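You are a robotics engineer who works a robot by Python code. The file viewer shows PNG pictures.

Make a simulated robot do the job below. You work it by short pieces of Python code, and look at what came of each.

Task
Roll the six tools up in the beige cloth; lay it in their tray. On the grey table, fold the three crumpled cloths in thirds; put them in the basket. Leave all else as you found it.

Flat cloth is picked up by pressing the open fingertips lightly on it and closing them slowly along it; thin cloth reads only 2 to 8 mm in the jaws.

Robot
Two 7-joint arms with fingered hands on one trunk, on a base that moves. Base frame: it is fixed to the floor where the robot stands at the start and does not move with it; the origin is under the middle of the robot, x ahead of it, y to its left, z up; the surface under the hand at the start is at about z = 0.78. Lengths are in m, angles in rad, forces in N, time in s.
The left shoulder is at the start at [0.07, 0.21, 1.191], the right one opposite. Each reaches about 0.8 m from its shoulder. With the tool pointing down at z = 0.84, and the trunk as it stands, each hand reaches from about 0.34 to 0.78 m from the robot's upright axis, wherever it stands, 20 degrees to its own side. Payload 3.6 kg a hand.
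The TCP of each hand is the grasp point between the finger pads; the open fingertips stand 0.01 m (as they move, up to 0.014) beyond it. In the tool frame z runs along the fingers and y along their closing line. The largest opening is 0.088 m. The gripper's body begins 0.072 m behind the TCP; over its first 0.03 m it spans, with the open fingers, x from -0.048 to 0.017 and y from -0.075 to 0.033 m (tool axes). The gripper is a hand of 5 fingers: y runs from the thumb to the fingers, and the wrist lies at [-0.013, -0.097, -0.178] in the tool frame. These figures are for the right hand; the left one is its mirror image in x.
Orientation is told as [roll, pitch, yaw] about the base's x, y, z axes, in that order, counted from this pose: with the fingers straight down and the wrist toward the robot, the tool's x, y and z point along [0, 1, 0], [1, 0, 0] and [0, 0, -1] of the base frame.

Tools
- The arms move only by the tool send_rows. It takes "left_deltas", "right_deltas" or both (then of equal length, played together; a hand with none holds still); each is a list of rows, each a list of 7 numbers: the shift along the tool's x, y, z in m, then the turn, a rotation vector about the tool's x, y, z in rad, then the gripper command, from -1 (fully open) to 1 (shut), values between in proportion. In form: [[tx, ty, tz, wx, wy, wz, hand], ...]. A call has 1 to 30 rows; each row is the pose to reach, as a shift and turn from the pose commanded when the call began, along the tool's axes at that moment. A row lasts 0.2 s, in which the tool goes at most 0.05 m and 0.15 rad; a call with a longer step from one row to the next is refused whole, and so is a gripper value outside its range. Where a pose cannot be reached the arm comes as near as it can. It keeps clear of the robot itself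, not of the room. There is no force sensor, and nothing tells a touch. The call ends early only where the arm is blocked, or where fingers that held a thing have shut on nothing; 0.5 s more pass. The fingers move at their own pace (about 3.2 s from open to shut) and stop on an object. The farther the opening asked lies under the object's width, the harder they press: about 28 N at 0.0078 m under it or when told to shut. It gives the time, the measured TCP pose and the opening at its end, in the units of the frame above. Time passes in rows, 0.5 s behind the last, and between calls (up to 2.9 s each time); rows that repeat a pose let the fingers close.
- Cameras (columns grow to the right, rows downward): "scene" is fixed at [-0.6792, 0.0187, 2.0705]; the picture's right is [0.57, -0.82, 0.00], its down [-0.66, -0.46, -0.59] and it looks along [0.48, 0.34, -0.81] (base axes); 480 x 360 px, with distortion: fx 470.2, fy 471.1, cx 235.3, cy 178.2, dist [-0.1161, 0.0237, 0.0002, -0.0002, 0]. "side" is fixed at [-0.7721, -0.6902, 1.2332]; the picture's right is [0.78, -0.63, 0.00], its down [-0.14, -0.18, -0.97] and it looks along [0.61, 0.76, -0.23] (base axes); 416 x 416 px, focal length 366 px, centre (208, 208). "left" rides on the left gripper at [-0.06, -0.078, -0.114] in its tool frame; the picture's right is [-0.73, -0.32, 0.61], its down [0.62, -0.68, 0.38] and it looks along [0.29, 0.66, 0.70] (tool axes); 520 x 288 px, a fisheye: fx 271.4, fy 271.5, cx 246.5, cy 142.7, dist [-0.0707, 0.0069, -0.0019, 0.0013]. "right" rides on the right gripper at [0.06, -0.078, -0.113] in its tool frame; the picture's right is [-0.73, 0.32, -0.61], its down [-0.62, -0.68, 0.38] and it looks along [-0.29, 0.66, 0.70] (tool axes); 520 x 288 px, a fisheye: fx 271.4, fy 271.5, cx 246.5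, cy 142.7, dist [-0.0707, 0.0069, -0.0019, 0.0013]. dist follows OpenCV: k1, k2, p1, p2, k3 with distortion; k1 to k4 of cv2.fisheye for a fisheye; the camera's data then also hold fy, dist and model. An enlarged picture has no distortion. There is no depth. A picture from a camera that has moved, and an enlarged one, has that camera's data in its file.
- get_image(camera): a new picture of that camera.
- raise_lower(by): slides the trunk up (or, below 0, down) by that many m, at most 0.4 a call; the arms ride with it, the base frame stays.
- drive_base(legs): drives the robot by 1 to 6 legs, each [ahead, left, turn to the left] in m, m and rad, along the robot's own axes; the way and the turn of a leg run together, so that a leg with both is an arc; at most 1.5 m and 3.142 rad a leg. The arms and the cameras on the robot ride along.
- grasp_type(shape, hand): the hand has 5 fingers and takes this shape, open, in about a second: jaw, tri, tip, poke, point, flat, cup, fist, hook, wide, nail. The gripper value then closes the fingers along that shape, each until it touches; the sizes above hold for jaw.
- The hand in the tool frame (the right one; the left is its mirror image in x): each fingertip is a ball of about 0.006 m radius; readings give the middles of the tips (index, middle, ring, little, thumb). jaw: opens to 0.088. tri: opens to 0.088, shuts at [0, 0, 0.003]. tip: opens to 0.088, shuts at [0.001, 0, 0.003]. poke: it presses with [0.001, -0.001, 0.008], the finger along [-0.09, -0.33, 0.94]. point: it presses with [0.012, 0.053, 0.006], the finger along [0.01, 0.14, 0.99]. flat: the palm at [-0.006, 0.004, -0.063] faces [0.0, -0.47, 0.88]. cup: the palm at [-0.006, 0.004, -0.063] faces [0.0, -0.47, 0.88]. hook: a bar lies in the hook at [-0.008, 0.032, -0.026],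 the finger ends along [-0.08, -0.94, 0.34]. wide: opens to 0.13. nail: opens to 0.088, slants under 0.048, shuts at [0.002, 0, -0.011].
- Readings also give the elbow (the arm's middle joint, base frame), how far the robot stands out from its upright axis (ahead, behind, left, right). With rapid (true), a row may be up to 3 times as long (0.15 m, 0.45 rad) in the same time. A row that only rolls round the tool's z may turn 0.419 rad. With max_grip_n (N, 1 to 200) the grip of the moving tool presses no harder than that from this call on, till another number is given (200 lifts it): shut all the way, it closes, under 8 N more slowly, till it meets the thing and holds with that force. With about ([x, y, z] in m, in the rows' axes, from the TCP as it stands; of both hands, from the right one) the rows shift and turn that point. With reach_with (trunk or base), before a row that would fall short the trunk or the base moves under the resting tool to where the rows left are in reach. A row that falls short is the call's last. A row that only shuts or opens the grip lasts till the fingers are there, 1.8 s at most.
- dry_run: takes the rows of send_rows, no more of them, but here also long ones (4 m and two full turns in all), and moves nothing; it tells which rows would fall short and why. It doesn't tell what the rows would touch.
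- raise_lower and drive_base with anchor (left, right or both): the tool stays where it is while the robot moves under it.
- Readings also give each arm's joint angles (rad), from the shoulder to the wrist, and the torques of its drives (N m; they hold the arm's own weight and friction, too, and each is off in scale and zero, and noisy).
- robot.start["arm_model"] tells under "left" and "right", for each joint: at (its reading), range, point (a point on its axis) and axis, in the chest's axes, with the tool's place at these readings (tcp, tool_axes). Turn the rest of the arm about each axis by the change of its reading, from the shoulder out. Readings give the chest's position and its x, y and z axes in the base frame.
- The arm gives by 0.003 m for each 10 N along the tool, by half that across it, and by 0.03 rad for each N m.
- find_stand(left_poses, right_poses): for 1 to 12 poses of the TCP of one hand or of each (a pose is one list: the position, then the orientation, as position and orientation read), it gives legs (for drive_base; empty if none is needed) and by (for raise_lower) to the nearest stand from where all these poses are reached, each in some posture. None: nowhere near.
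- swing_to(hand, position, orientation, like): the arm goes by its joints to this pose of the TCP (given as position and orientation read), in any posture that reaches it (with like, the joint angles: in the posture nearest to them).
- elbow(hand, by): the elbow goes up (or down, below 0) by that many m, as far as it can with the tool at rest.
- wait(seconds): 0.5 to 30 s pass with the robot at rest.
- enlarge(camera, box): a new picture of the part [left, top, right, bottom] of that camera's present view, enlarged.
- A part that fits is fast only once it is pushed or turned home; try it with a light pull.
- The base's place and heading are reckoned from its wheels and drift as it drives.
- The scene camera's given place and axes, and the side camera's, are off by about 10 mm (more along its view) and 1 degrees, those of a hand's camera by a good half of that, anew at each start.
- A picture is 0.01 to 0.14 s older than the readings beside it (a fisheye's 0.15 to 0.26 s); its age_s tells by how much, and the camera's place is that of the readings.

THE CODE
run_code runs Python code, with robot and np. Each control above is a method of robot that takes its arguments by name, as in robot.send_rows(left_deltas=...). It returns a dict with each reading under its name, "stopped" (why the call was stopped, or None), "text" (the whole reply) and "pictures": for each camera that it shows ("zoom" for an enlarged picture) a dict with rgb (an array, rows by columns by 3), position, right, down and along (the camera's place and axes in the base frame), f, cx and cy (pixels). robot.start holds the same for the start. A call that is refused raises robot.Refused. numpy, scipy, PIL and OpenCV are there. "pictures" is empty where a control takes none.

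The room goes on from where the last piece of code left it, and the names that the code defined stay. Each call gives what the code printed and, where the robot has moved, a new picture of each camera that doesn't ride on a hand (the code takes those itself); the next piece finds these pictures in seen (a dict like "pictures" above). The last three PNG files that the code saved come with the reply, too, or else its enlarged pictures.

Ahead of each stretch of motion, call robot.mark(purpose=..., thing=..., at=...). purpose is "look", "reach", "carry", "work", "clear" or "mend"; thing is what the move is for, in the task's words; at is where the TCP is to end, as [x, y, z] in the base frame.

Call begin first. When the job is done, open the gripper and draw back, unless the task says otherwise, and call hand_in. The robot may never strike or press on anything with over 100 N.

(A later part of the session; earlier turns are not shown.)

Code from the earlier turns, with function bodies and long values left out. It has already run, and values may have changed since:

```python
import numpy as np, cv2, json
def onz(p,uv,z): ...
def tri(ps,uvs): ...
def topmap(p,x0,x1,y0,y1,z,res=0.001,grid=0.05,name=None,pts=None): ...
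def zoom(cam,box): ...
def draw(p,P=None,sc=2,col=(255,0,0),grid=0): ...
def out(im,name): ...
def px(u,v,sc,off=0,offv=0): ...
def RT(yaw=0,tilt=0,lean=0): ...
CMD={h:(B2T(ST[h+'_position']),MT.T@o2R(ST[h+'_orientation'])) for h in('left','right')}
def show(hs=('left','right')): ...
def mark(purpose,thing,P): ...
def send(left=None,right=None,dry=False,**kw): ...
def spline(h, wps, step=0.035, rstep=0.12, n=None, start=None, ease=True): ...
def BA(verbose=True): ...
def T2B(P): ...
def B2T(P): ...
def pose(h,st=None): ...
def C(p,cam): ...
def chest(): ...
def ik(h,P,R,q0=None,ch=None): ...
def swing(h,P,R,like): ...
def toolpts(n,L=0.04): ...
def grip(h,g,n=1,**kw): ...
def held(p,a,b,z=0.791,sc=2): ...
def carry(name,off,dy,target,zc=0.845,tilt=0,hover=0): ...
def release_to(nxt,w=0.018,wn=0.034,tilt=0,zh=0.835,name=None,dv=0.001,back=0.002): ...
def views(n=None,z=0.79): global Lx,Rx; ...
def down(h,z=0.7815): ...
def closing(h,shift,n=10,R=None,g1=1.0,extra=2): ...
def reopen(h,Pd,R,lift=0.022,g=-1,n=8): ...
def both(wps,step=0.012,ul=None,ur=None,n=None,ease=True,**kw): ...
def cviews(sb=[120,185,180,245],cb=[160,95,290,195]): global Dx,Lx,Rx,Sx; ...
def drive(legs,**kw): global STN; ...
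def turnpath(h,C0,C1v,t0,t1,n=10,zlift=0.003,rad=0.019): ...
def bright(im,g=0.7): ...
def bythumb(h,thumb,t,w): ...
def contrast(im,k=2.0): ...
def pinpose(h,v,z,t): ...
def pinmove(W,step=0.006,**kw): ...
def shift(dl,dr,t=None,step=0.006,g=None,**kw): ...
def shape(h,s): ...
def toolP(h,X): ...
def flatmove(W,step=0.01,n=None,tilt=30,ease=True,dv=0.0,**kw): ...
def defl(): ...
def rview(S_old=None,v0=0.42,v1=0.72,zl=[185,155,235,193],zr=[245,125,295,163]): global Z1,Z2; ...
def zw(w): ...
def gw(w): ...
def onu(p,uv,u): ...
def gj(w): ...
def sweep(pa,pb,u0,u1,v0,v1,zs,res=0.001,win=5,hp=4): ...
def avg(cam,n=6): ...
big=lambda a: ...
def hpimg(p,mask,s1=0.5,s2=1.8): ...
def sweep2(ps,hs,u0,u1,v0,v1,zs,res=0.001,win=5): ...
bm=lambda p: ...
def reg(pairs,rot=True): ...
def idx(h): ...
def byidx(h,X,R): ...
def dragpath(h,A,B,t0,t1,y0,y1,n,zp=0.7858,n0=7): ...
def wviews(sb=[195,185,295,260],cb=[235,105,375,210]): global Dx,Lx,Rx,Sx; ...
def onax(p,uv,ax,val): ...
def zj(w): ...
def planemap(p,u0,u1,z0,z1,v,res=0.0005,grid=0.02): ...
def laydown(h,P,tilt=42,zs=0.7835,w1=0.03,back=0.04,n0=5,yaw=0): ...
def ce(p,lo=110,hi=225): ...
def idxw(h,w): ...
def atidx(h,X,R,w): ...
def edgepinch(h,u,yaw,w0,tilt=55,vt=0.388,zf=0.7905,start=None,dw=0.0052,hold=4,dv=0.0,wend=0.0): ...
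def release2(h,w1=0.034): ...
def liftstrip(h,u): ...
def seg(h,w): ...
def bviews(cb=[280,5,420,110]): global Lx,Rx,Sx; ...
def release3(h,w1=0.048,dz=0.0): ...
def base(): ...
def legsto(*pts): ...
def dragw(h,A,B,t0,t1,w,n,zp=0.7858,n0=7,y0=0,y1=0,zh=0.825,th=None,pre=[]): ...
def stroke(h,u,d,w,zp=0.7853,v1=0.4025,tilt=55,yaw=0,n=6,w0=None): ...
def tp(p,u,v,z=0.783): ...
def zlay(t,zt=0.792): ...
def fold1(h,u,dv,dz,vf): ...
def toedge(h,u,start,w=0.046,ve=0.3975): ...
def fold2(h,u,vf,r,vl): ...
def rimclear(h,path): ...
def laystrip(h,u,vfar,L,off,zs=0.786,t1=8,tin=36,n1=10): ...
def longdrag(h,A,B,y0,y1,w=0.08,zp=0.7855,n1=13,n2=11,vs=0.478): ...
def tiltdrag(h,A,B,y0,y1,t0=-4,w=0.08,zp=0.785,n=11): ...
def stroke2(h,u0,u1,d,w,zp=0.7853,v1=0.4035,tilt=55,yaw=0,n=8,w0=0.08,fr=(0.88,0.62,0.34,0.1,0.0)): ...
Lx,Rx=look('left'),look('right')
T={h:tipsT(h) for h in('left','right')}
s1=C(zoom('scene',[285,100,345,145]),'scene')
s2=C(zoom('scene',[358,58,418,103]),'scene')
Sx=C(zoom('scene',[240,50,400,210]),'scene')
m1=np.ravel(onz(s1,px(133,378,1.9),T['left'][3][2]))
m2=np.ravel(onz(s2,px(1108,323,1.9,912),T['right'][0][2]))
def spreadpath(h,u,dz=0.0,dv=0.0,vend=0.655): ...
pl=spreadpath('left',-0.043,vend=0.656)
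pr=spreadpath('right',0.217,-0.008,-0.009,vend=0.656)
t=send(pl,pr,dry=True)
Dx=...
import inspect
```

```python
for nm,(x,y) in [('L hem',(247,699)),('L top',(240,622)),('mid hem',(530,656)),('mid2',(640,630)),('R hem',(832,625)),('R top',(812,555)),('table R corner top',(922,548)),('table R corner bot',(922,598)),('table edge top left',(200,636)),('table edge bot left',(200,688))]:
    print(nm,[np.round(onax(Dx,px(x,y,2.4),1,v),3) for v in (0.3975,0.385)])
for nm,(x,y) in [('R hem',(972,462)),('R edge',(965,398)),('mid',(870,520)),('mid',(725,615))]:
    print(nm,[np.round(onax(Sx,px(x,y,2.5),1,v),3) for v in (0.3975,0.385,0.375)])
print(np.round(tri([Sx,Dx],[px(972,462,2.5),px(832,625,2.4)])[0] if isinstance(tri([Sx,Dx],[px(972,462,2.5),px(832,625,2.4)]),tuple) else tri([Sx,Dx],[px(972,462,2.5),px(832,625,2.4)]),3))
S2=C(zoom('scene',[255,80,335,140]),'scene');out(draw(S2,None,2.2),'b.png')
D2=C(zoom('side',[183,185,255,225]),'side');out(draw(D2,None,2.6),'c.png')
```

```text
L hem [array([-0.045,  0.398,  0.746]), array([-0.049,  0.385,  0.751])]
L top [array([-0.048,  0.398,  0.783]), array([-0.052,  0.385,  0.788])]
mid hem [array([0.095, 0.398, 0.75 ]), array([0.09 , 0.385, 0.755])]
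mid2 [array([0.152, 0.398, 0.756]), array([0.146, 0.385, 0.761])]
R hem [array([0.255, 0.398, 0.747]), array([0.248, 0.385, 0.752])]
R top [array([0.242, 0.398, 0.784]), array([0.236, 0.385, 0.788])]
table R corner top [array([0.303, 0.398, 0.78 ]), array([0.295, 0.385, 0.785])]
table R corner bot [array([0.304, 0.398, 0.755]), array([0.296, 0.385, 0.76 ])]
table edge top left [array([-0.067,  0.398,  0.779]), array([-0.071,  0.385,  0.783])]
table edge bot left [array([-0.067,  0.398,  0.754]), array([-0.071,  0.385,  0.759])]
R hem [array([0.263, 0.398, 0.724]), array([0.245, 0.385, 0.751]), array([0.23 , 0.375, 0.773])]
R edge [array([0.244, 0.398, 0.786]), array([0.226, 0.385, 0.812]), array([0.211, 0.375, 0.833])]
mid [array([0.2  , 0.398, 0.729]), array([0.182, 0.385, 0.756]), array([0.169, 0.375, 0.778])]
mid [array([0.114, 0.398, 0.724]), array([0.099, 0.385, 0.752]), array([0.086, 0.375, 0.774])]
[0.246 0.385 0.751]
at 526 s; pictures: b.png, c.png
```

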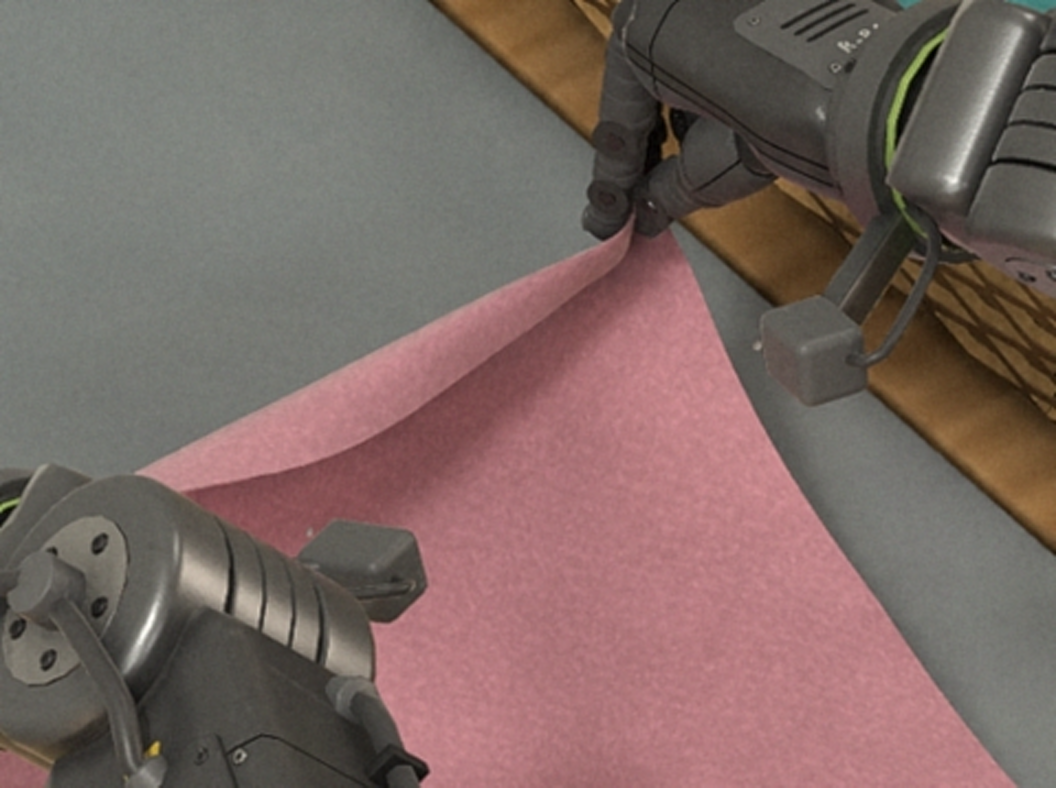

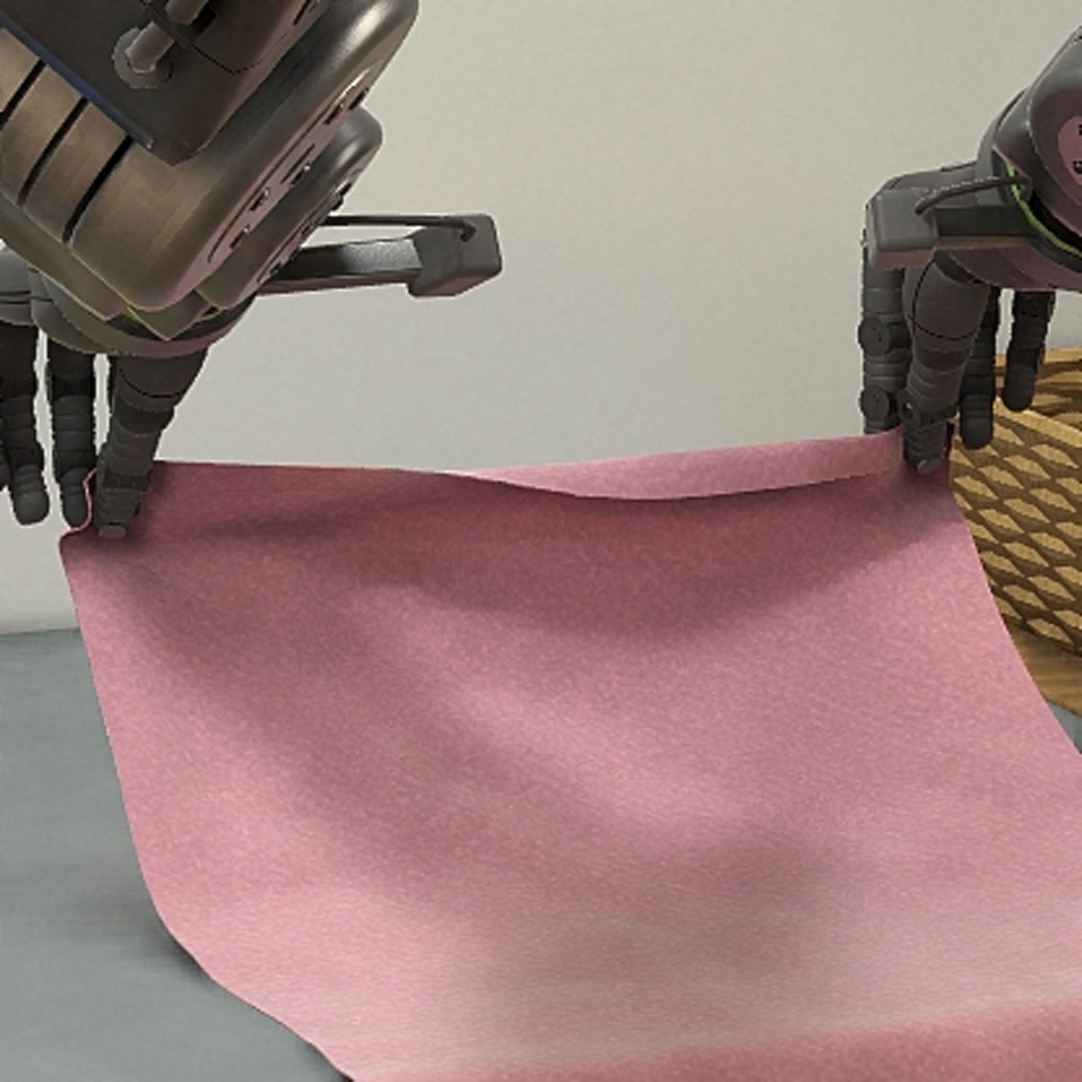

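```python
def fold1a(h,u,dv,dz,vf):
    P=CMD[h][0];a=[(P+[0,dv*0.6,0],CMD[h][1],1),(P+[0,dv,0],CMD[h][1],1),(P+[0,dv,0],CMD[h][1],1)]
    return a+spline(h,[((u,0.628,0.885+dz),RT(0,29),1),((u,0.5*(0.64+vf),0.858+0.6*dz),RT(0,37),1),((u,vf+0.010,0.834+0.2*dz),RT(0,42),1)],n=11,start=a[-1])
pl=fold1a('left',-0.042,0.007,0.0,0.513);pr=fold1a('right',0.216,0.007,-0.008,0.521)
print(send(pl,pr,dry=True)[:120])
mark('work','pink cloth',(0.216,0.521,zlay(42)))
r=send(pl,pr);show()
wviews(sb=[180,180,295,275],cb=[235,105,375,220])
```

```text
every row is in reach
left fingertips at the last pose, as now bent (base frame): [[0.175, 0.524, 0.831], [0.16, 0.53, 0
left [-0.0425  0.5236  0.833 ] err mm [-0.5  0.6 -1. ] deg [-0.2  0.1  0. ] w 0.0 q [0.288, 0.253, -0.688, 1.3, -1.121, -0.553, 1.611] tq [6.84, 1.74, 1.3, 4.85, -0.26, 0.06, -0.13] elb [-0.2   0.09  0.98]
right [0.2154 0.5322 0.8312] err mm [-0.6  1.2 -1.2] deg [-0.2 -0.1 -0.1] w 0.0 q [0.234, 0.19, -0.478, 1.276, -1.182, -0.389, 1.527] tq [6.96, 0.2, -0.3, 7.67, -0.31, -0.08, -0.03] elb [0.33 0.07 0.97]
t 529.9 chest [ 0.073 -0.087  1.265] stopped None
at 530 s; pictures: scene, side, a.png, b.png, c.png
```

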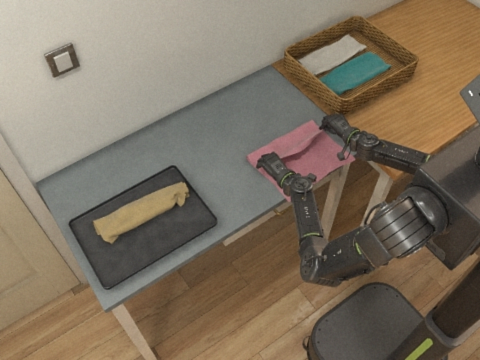

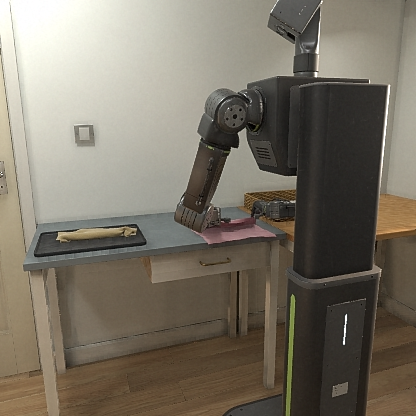

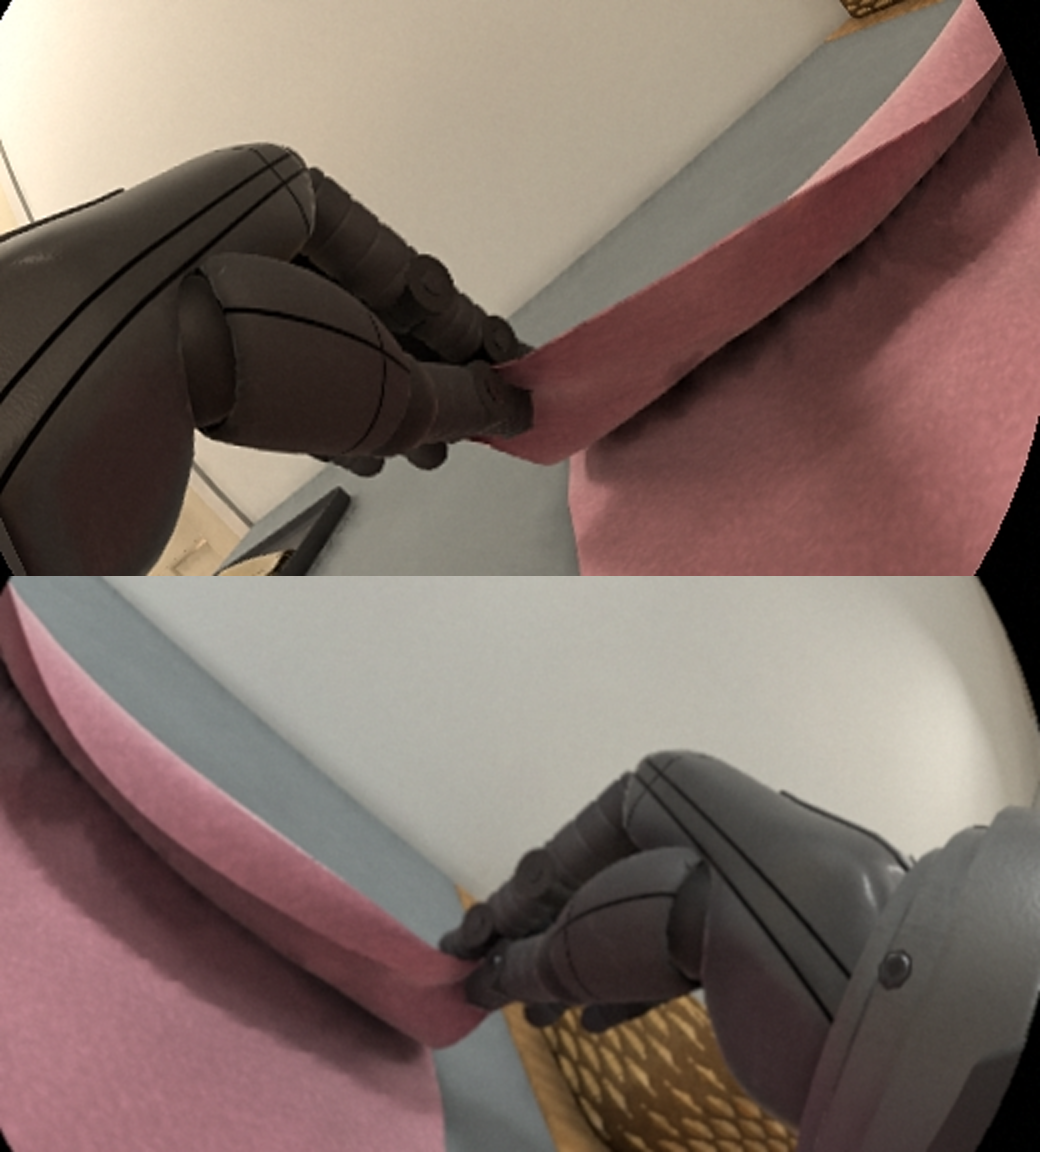

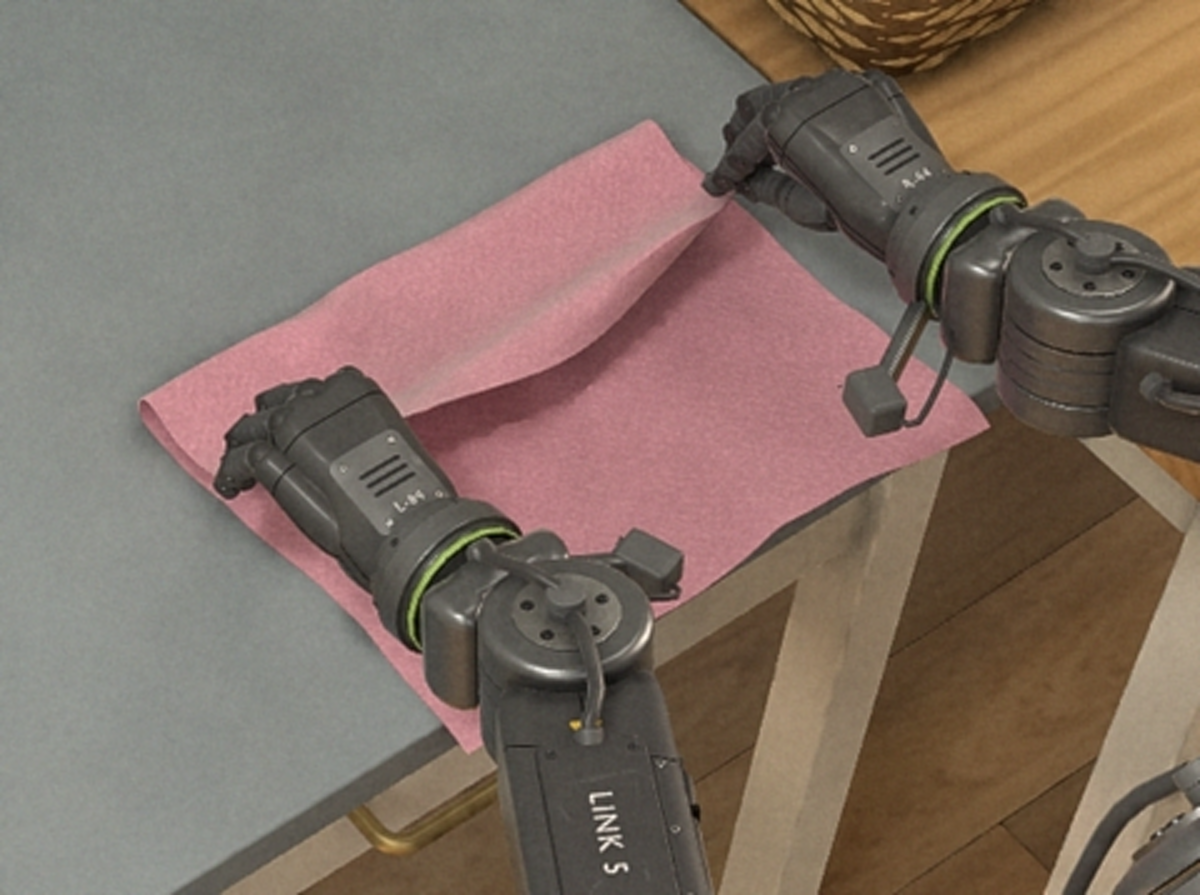

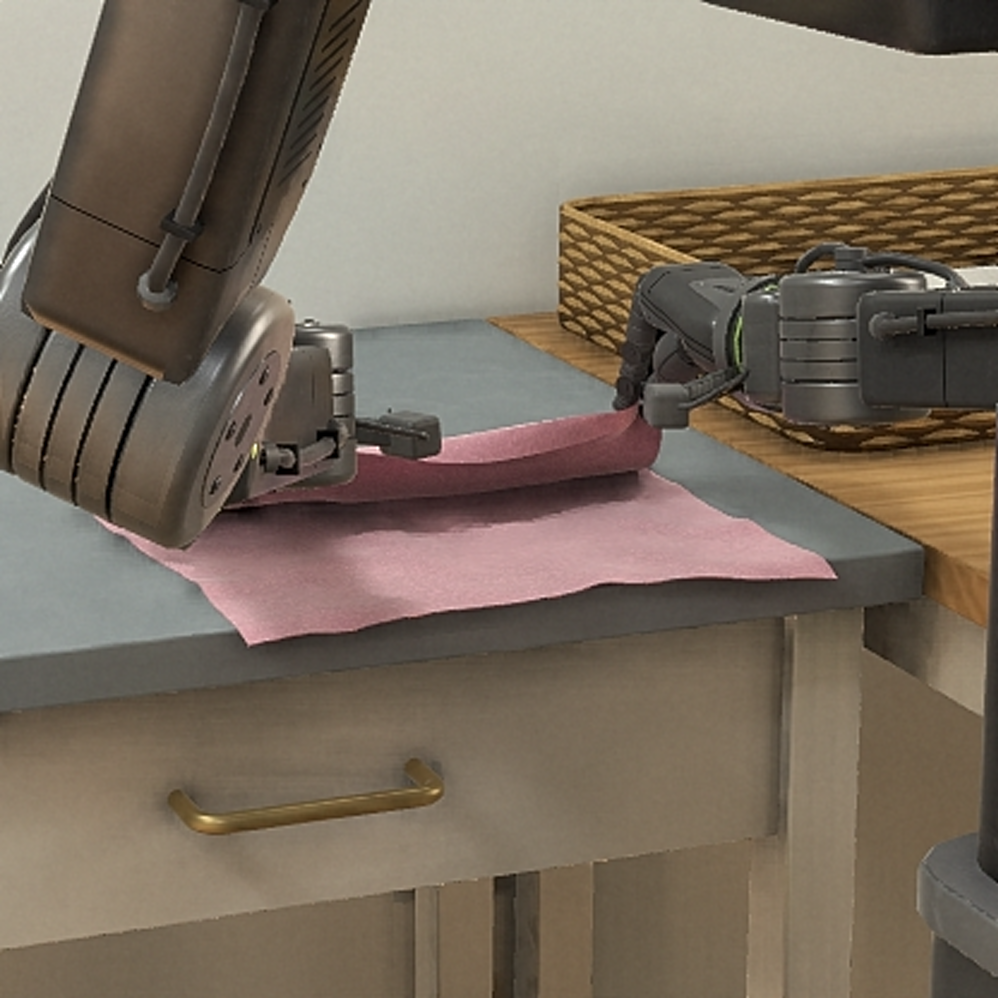

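```python
print('Lcorner',np.round(tri([Sx,Dx],[px(470,752,2.5),px(247,645,2.4)]),3))
print('Rcorner',np.round(tri([Sx,Dx],[px(990,428,2.5),px(837,577,2.4)]),3))
print('lip',np.round(tri([Sx,Dx],[px(560,362,2.5),px(470,464,2.4)]),3))
for nm,(x,y),z in [('crease L',(140,402),0.792),('crease R',(653,121),0.792),('crease mid',(380,262),0.79),('hem mid',(780,525),0.779),('hem mid2',(700,592),0.776),('left edge',(330,595),0.783),('right edge',(830,290),0.783),('left edge at table edge',(443,722),0.783),('right at edge',(966,395),0.783)]:
    print(nm,onax(Sx,px(x,y,2.5),2,z))
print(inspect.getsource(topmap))
out(topmap(Sx,-0.12,0.32,0.33,0.68,0.785,2400,0.02) if False else draw(Sx,None,2.5),'b.png')
```

```text
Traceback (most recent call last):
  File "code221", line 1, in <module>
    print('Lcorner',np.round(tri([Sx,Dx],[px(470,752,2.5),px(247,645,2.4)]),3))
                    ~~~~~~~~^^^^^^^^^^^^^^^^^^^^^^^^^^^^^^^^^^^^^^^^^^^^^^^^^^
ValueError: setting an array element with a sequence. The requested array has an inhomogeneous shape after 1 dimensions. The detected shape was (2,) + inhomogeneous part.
at 530 s; pictures: none, as the robot has not moved
```

```python
print('Lcorner',tri([Sx,Dx],[px(470,752,2.5),px(247,645,2.4)]))
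print('Rcorner',tri([Sx,Dx],[px(990,428,2.5),px(837,577,2.4)]))
print('lip',tri([Sx,Dx],[px(560,362,2.5),px(470,464,2.4)]))
for nm,(x,y),z in [('crease L',(140,402),0.792),('crease R',(653,121),0.792),('crease mid',(380,262),0.79),('hem mid',(780,525),0.779),('hem mid2',(700,592),0.776),('left edge',(330,595),0.783),('right edge',(830,290),0.783),('left edge at table edge',(443,722),0.783),('right at edge',(966,395),0.783)]:
    print(nm,onax(Sx,px(x,y,2.5),2,z))
```

```text
Lcorner (array([-0.04906666,  0.38189333,  0.77788926]), [0.0009, 0.0009])
Rcorner (array([0.24797136, 0.38311383, 0.77598476]), [0.0003, 0.0003])
lip (array([0.10181834, 0.50189285, 0.81310199]), [0.0066, 0.0066])
crease L [-0.059   0.6049  0.792 ]
crease R [0.2343 0.6015 0.792 ]
crease mid [0.0785 0.6087 0.79  ]
hem mid [0.1346 0.3953 0.779 ]
hem mid2 [0.0846 0.3896 0.776 ]
left edge [-0.0495  0.4772  0.783 ]
right edge [0.2387 0.4806 0.783 ]
left edge at table edge [-0.0503  0.3978  0.783 ]
right at edge [0.247  0.3998 0.783 ]
at 530 s; pictures: none, as the robot has not moved
```

```python
def refold(h,u,dv,dz):
    return spline(h,[((u,0.555+dv,0.859+0.6*dz),RT(0,39),1),((u,0.593+0.7*dv,0.872+dz),RT(0,35),1),((u,0.594+0.7*dv,0.848+0.6*dz),RT(0,38),1),((u,0.562+dv,0.820+0.2*dz),RT(0,41),1),((u,0.532+dv,0.810),RT(0,42),1)],n=14,step=0.02)
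pl=refold('left',-0.042,0.0,0.0);pr=refold('right',0.216,0.008,-0.008)
print(send(pl,pr,dry=True)[:120])
mark('mend','pink cloth',(0.216,0.527,zlay(42)))
r=send(pl,pr);show()
wviews(sb=[180,180,295,275],cb=[235,105,375,220])
```

```text
every row is in reach
left fingertips at the last pose, as now bent (base frame): [[0.178, 0.532, 0.808], [0.164, 0.538,
left [-0.0423  0.5335  0.8084] err mm [-0.3  1.5 -1.6] deg [-0.4  0.1  0. ] w 0.0 q [0.321, 0.197, -0.672, 1.134, -1.302, -0.504, 1.787] tq [7.17, 1.62, 1.11, 4.98, -0.28, -0.07, -0.05] elb [-0.18  0.1   0.98]
right [0.216  0.5414 0.8084] err mm [ 0.   1.4 -1.6] deg [-0.  -0.1 -0.3] w 0.0 q [0.293, 0.176, -0.522, 1.115, -1.422, -0.387, 1.817] tq [6.82, 0.3, -0.31, 7.81, -0.31, -0.29, -0.01] elb [0.32 0.09 0.98]
t 533.3 chest [ 0.073 -0.087  1.265] stopped None
at 533 s; pictures: scene, side, a.png, b.png, c.png
```

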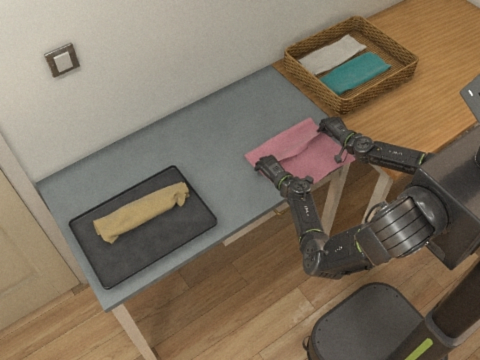

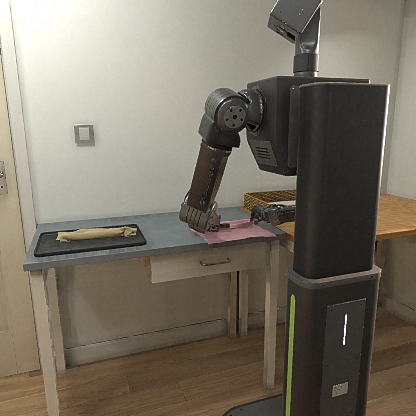

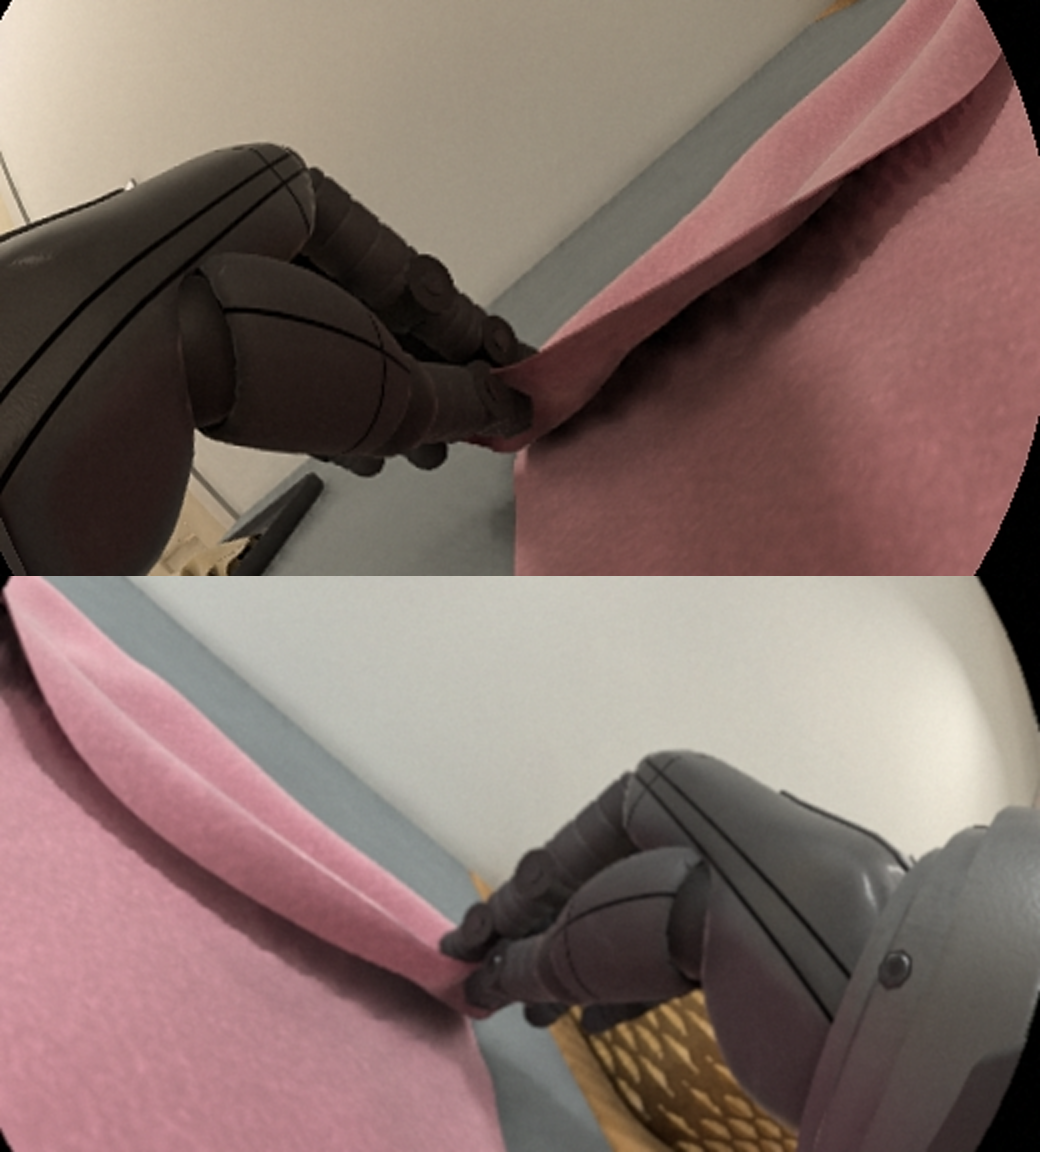

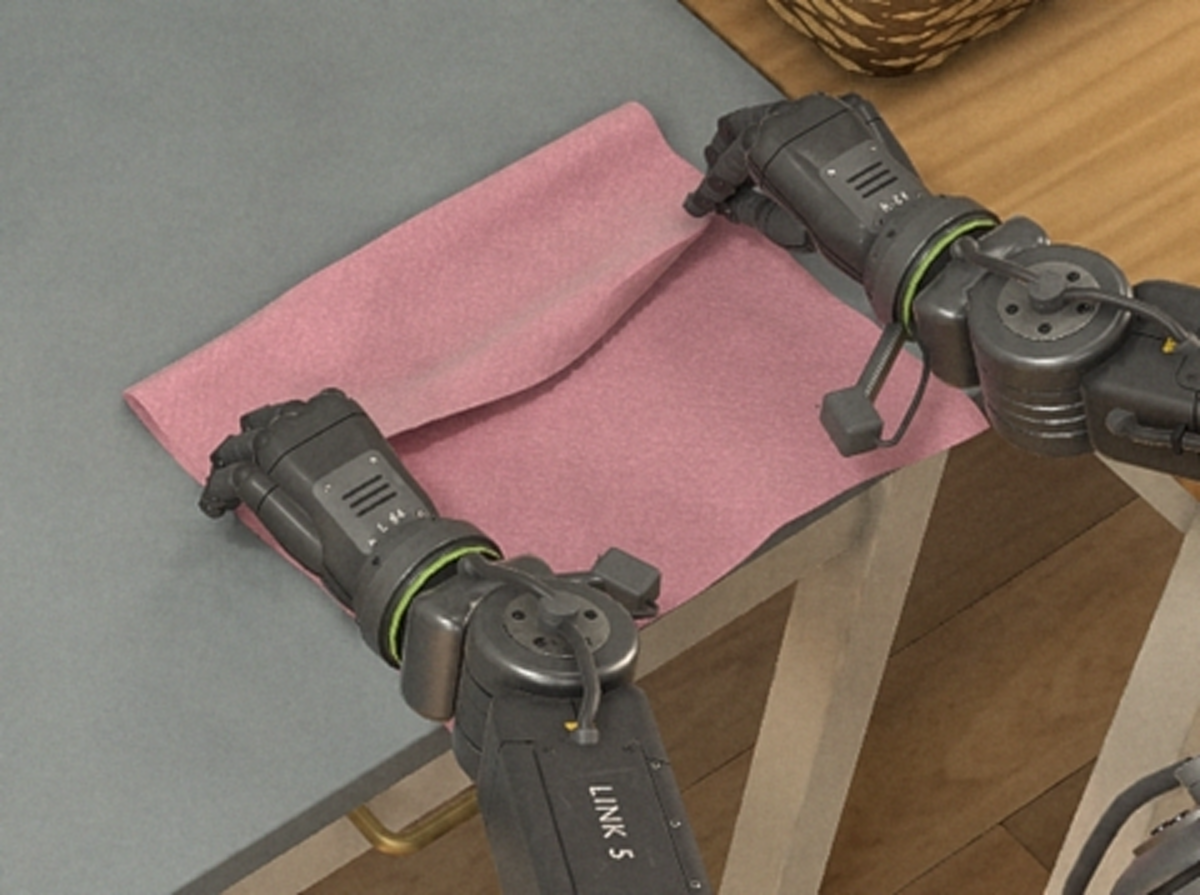

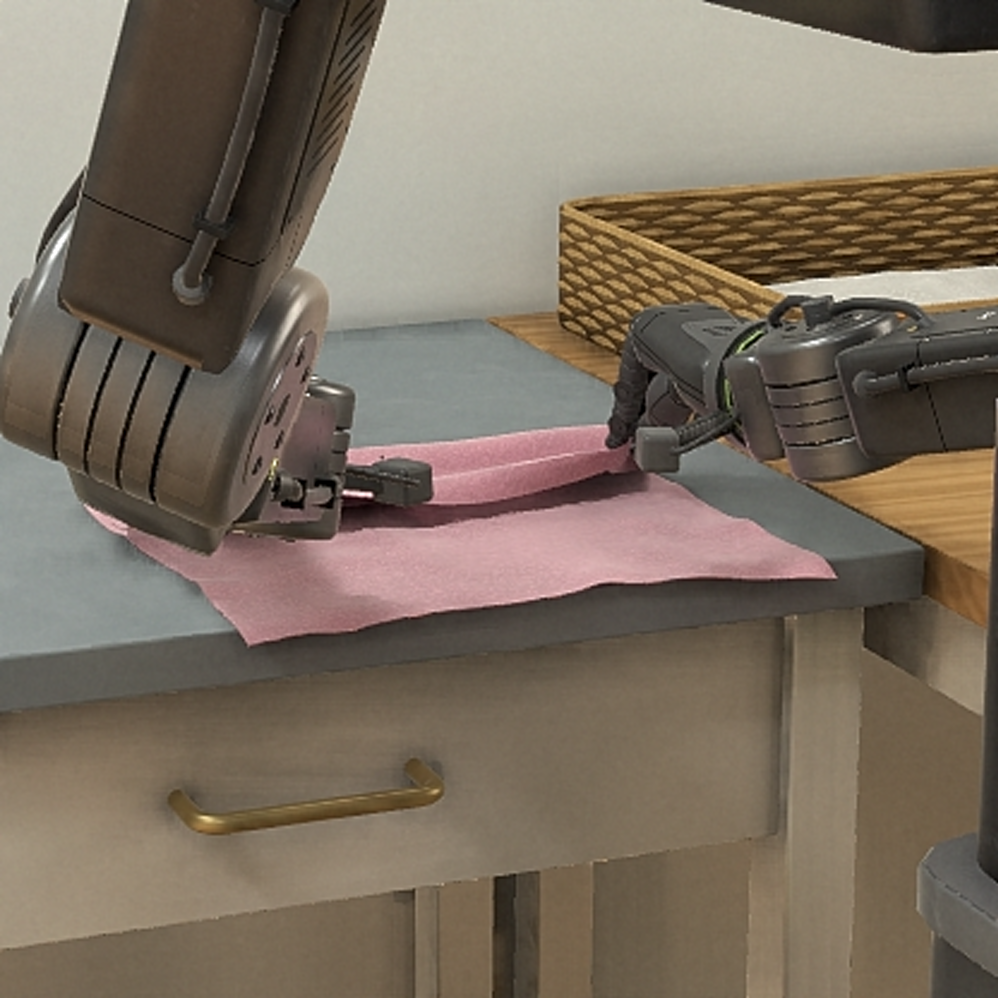

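```python
for nm,(x,y),z in [('crease L',(124,392),0.792),('crease R',(635,101),0.792),('crease mid',(380,238),0.792),('lip',(540,385),0.79),('lip',(540,385),0.795)]:
    print(nm,onax(Sx,px(x,y,2.5),2,z))
print(tri([Sx,Dx],[px(540,385,2.5),px(450,505,2.4)]))
print(tri([Lx,Rx],[px(940,112,2),px(105,752,2,0,576)]))
```

```text
crease L [-0.0615  0.6137  0.792 ]
crease R [0.2357 0.6161 0.792 ]
crease mid [0.0861 0.6188 0.792 ]
lip [0.0925 0.5104 0.79  ]
lip [0.0897 0.5076 0.795 ]
(array([0.09657896, 0.50941853, 0.79135302]), [0.0044, 0.0044])
(array([0.09412772, 0.52929102, 0.78867333]), [0.0014, 0.0014])
at 533 s; pictures: none, as the robot has not moved
```

```python
def land(h,u,vf):
    R=RT(0,42)
    return [(np.array([u,vf+0.007,0.8105]),R,1),(np.array([u,vf+0.002,0.808]),R,1),(np.array([u,vf,0.802]),R,1),(np.array([u,vf,zlay(42)]),R,1)]
pl=land('left',-0.042,0.520);pr=land('right',0.216,0.528)
mark('work','pink cloth',pr[-1][0])
r=send(pl,pr)
al=release3('left',0.036,dz=0.001);ar=release3('right',0.036,dz=0.001)
bl=toedge('left',-0.034,al[-1]);br=toedge('right',0.231,ar[-1])
print(send(al+bl,ar+br,dry=True)[:100])
mark('reach','pink cloth',br[-1][0])
r=send(al+bl,ar+br);show()
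wviews(sb=[180,180,295,275],cb=[235,105,375,220])
```

```text
every row is in reach
left fingertips at the last pose, as now bent (base frame): [[0.132, 0.388, 0.
left [-0.0342  0.381   0.7683] err mm [-0.2  0.5 -0.7] deg [ 0.  -0.1  0.1] w 0.0455 q [0.03, 0.3, -0.892, 1.23, -1.838, -0.942, 2.302] tq [4.22, 1.04, 0.75, 4.22, -0.27, -0.22, 0.0] elb [-0.21  0.01  0.97]
right [0.2308 0.3812 0.7684] err mm [-0.2  0.7 -0.6] deg [-0.2  0.2 -0. ] w 0.0448 q [-0.035, 0.374, -0.764, 1.278, -1.927, -0.859, 2.4] tq [2.76, 0.8, -0.05, 6.66, -0.38, -0.54, -0.06] elb [ 0.38 -0.01  0.97]
t 538.6 chest [ 0.073 -0.089  1.265] stopped None
at 539 s; pictures: scene, side, a.png, b.png, c.png
```

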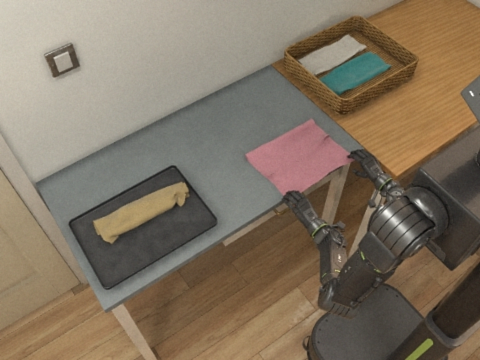

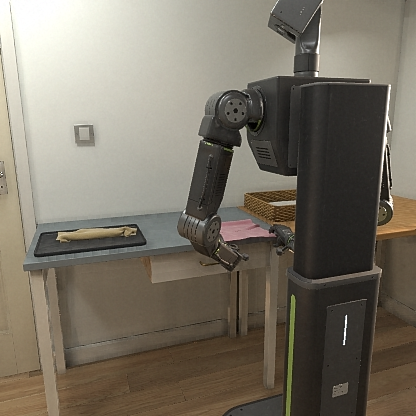

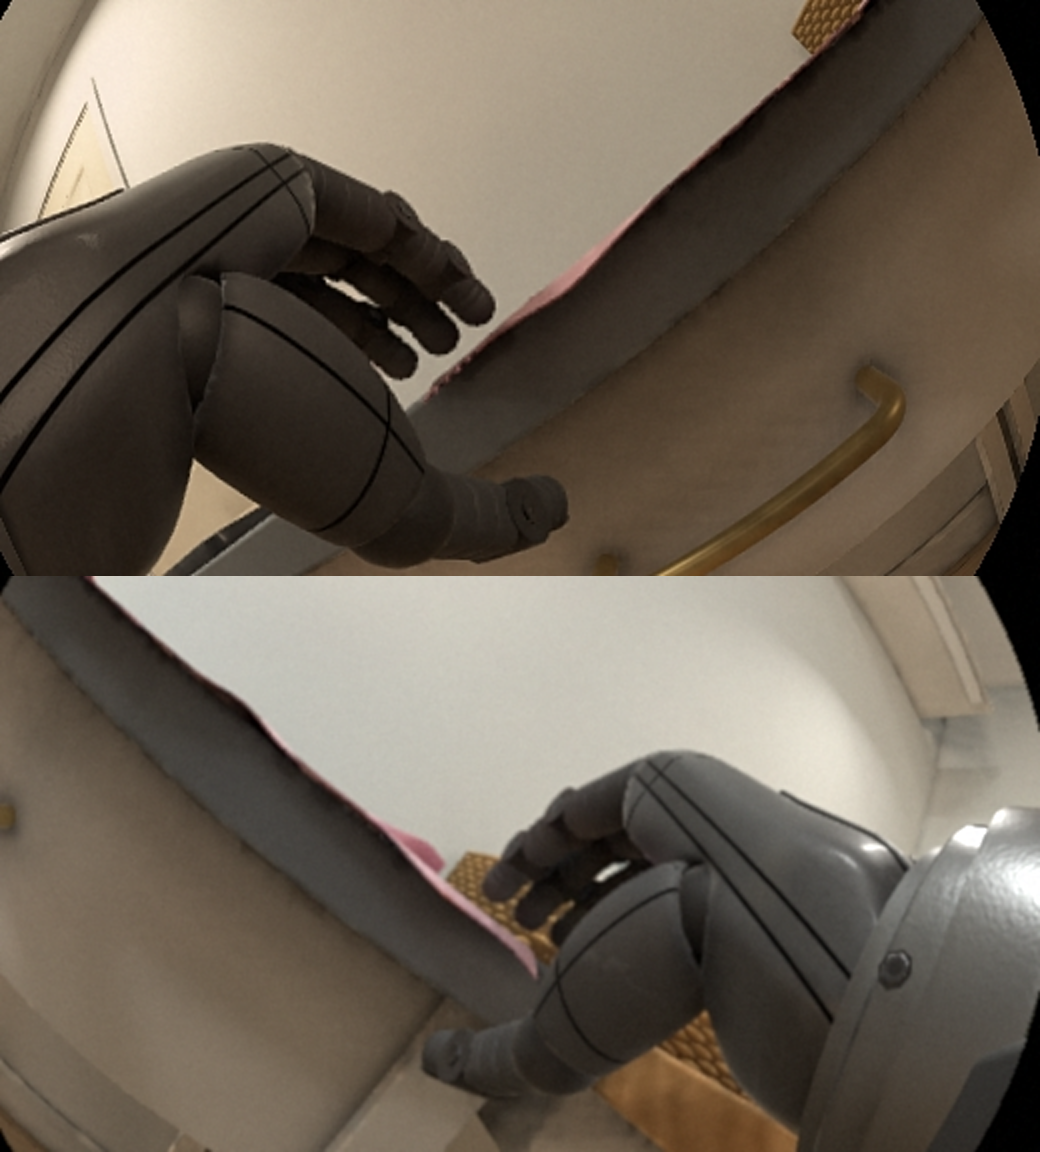

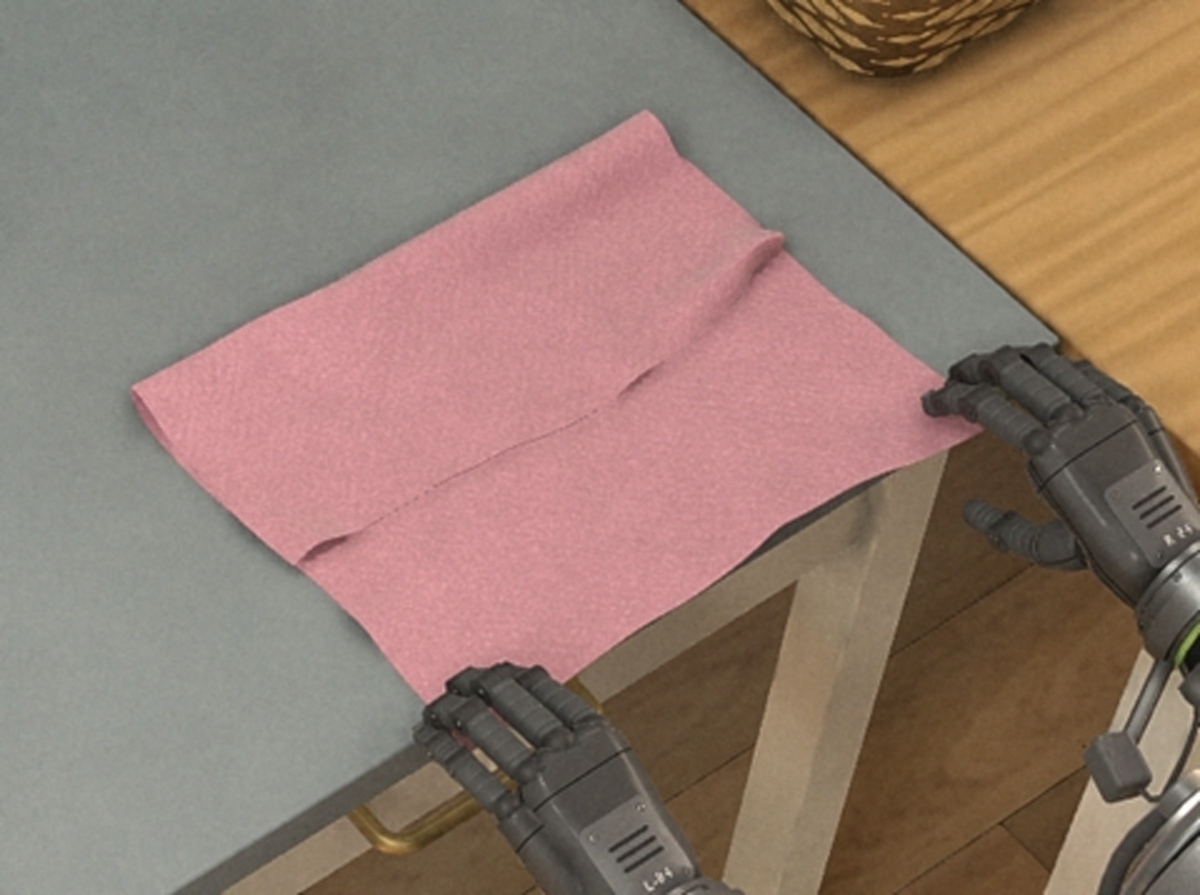

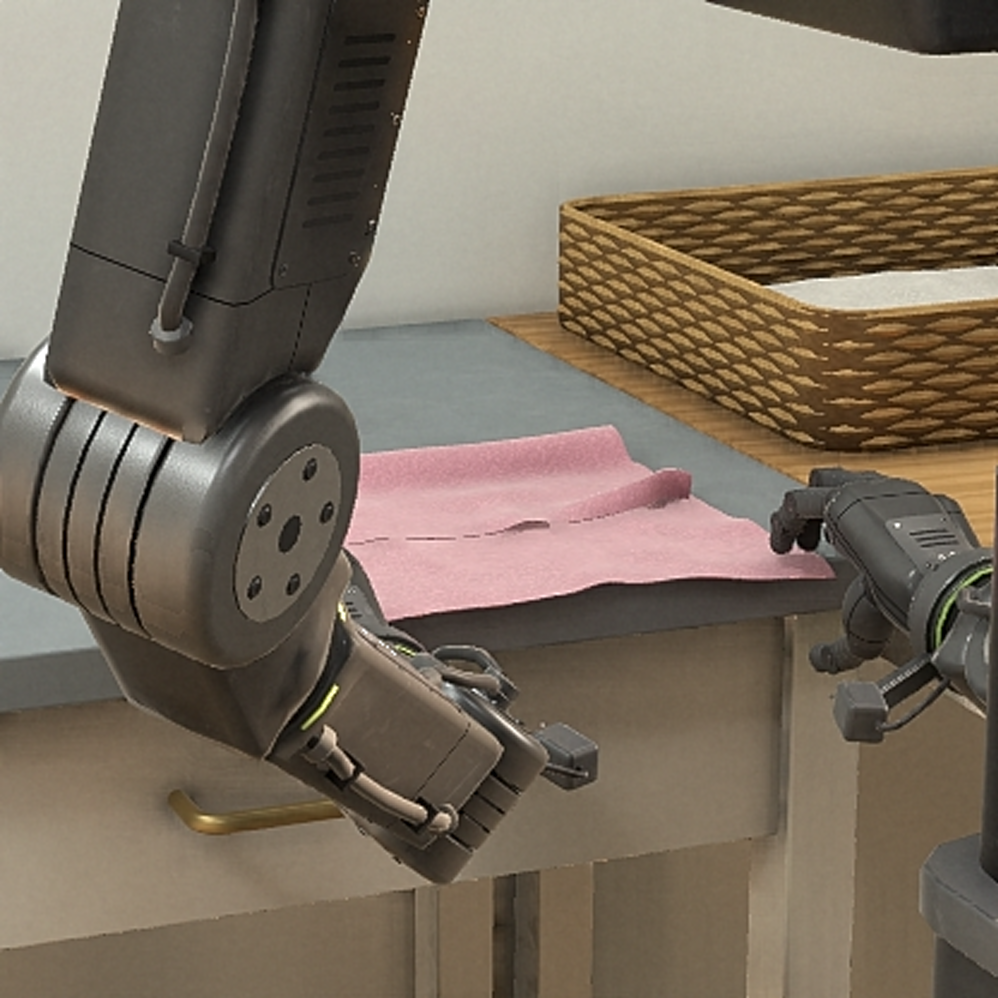

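```python
S2=C(zoom('scene',[300,120,340,150]),'scene');out(draw(S2,None,2.0),'b.png')
D2=C(zoom('side',[238,215,270,240]),'side');out(draw(D2,None,2.2),'c.png')
out(topmap(Sx,-0.10,0.30,0.35,0.66,0.786,0.0004,0.02),'a.png')
print(tri([Sx,Dx],[px(780,235,2.5),px(690,475,2.4)]))
print(tri([Sx,Dx],[px(782,249,2.5),px(689,497,2.4)]))
print(tri([Sx,Dx],[px(647,111,2.5),px(612,426,2.4)]))
```

```text
(array([0.2348626 , 0.51255747, 0.79387925]), [0.0002, 0.0002])
(array([0.23584044, 0.51200599, 0.7828511 ]), [0.0013, 0.0013])
(array([0.23383416, 0.60478574, 0.79688592]), [0.0009, 0.0009])
at 539 s; pictures: b.png, c.png, a.png
```

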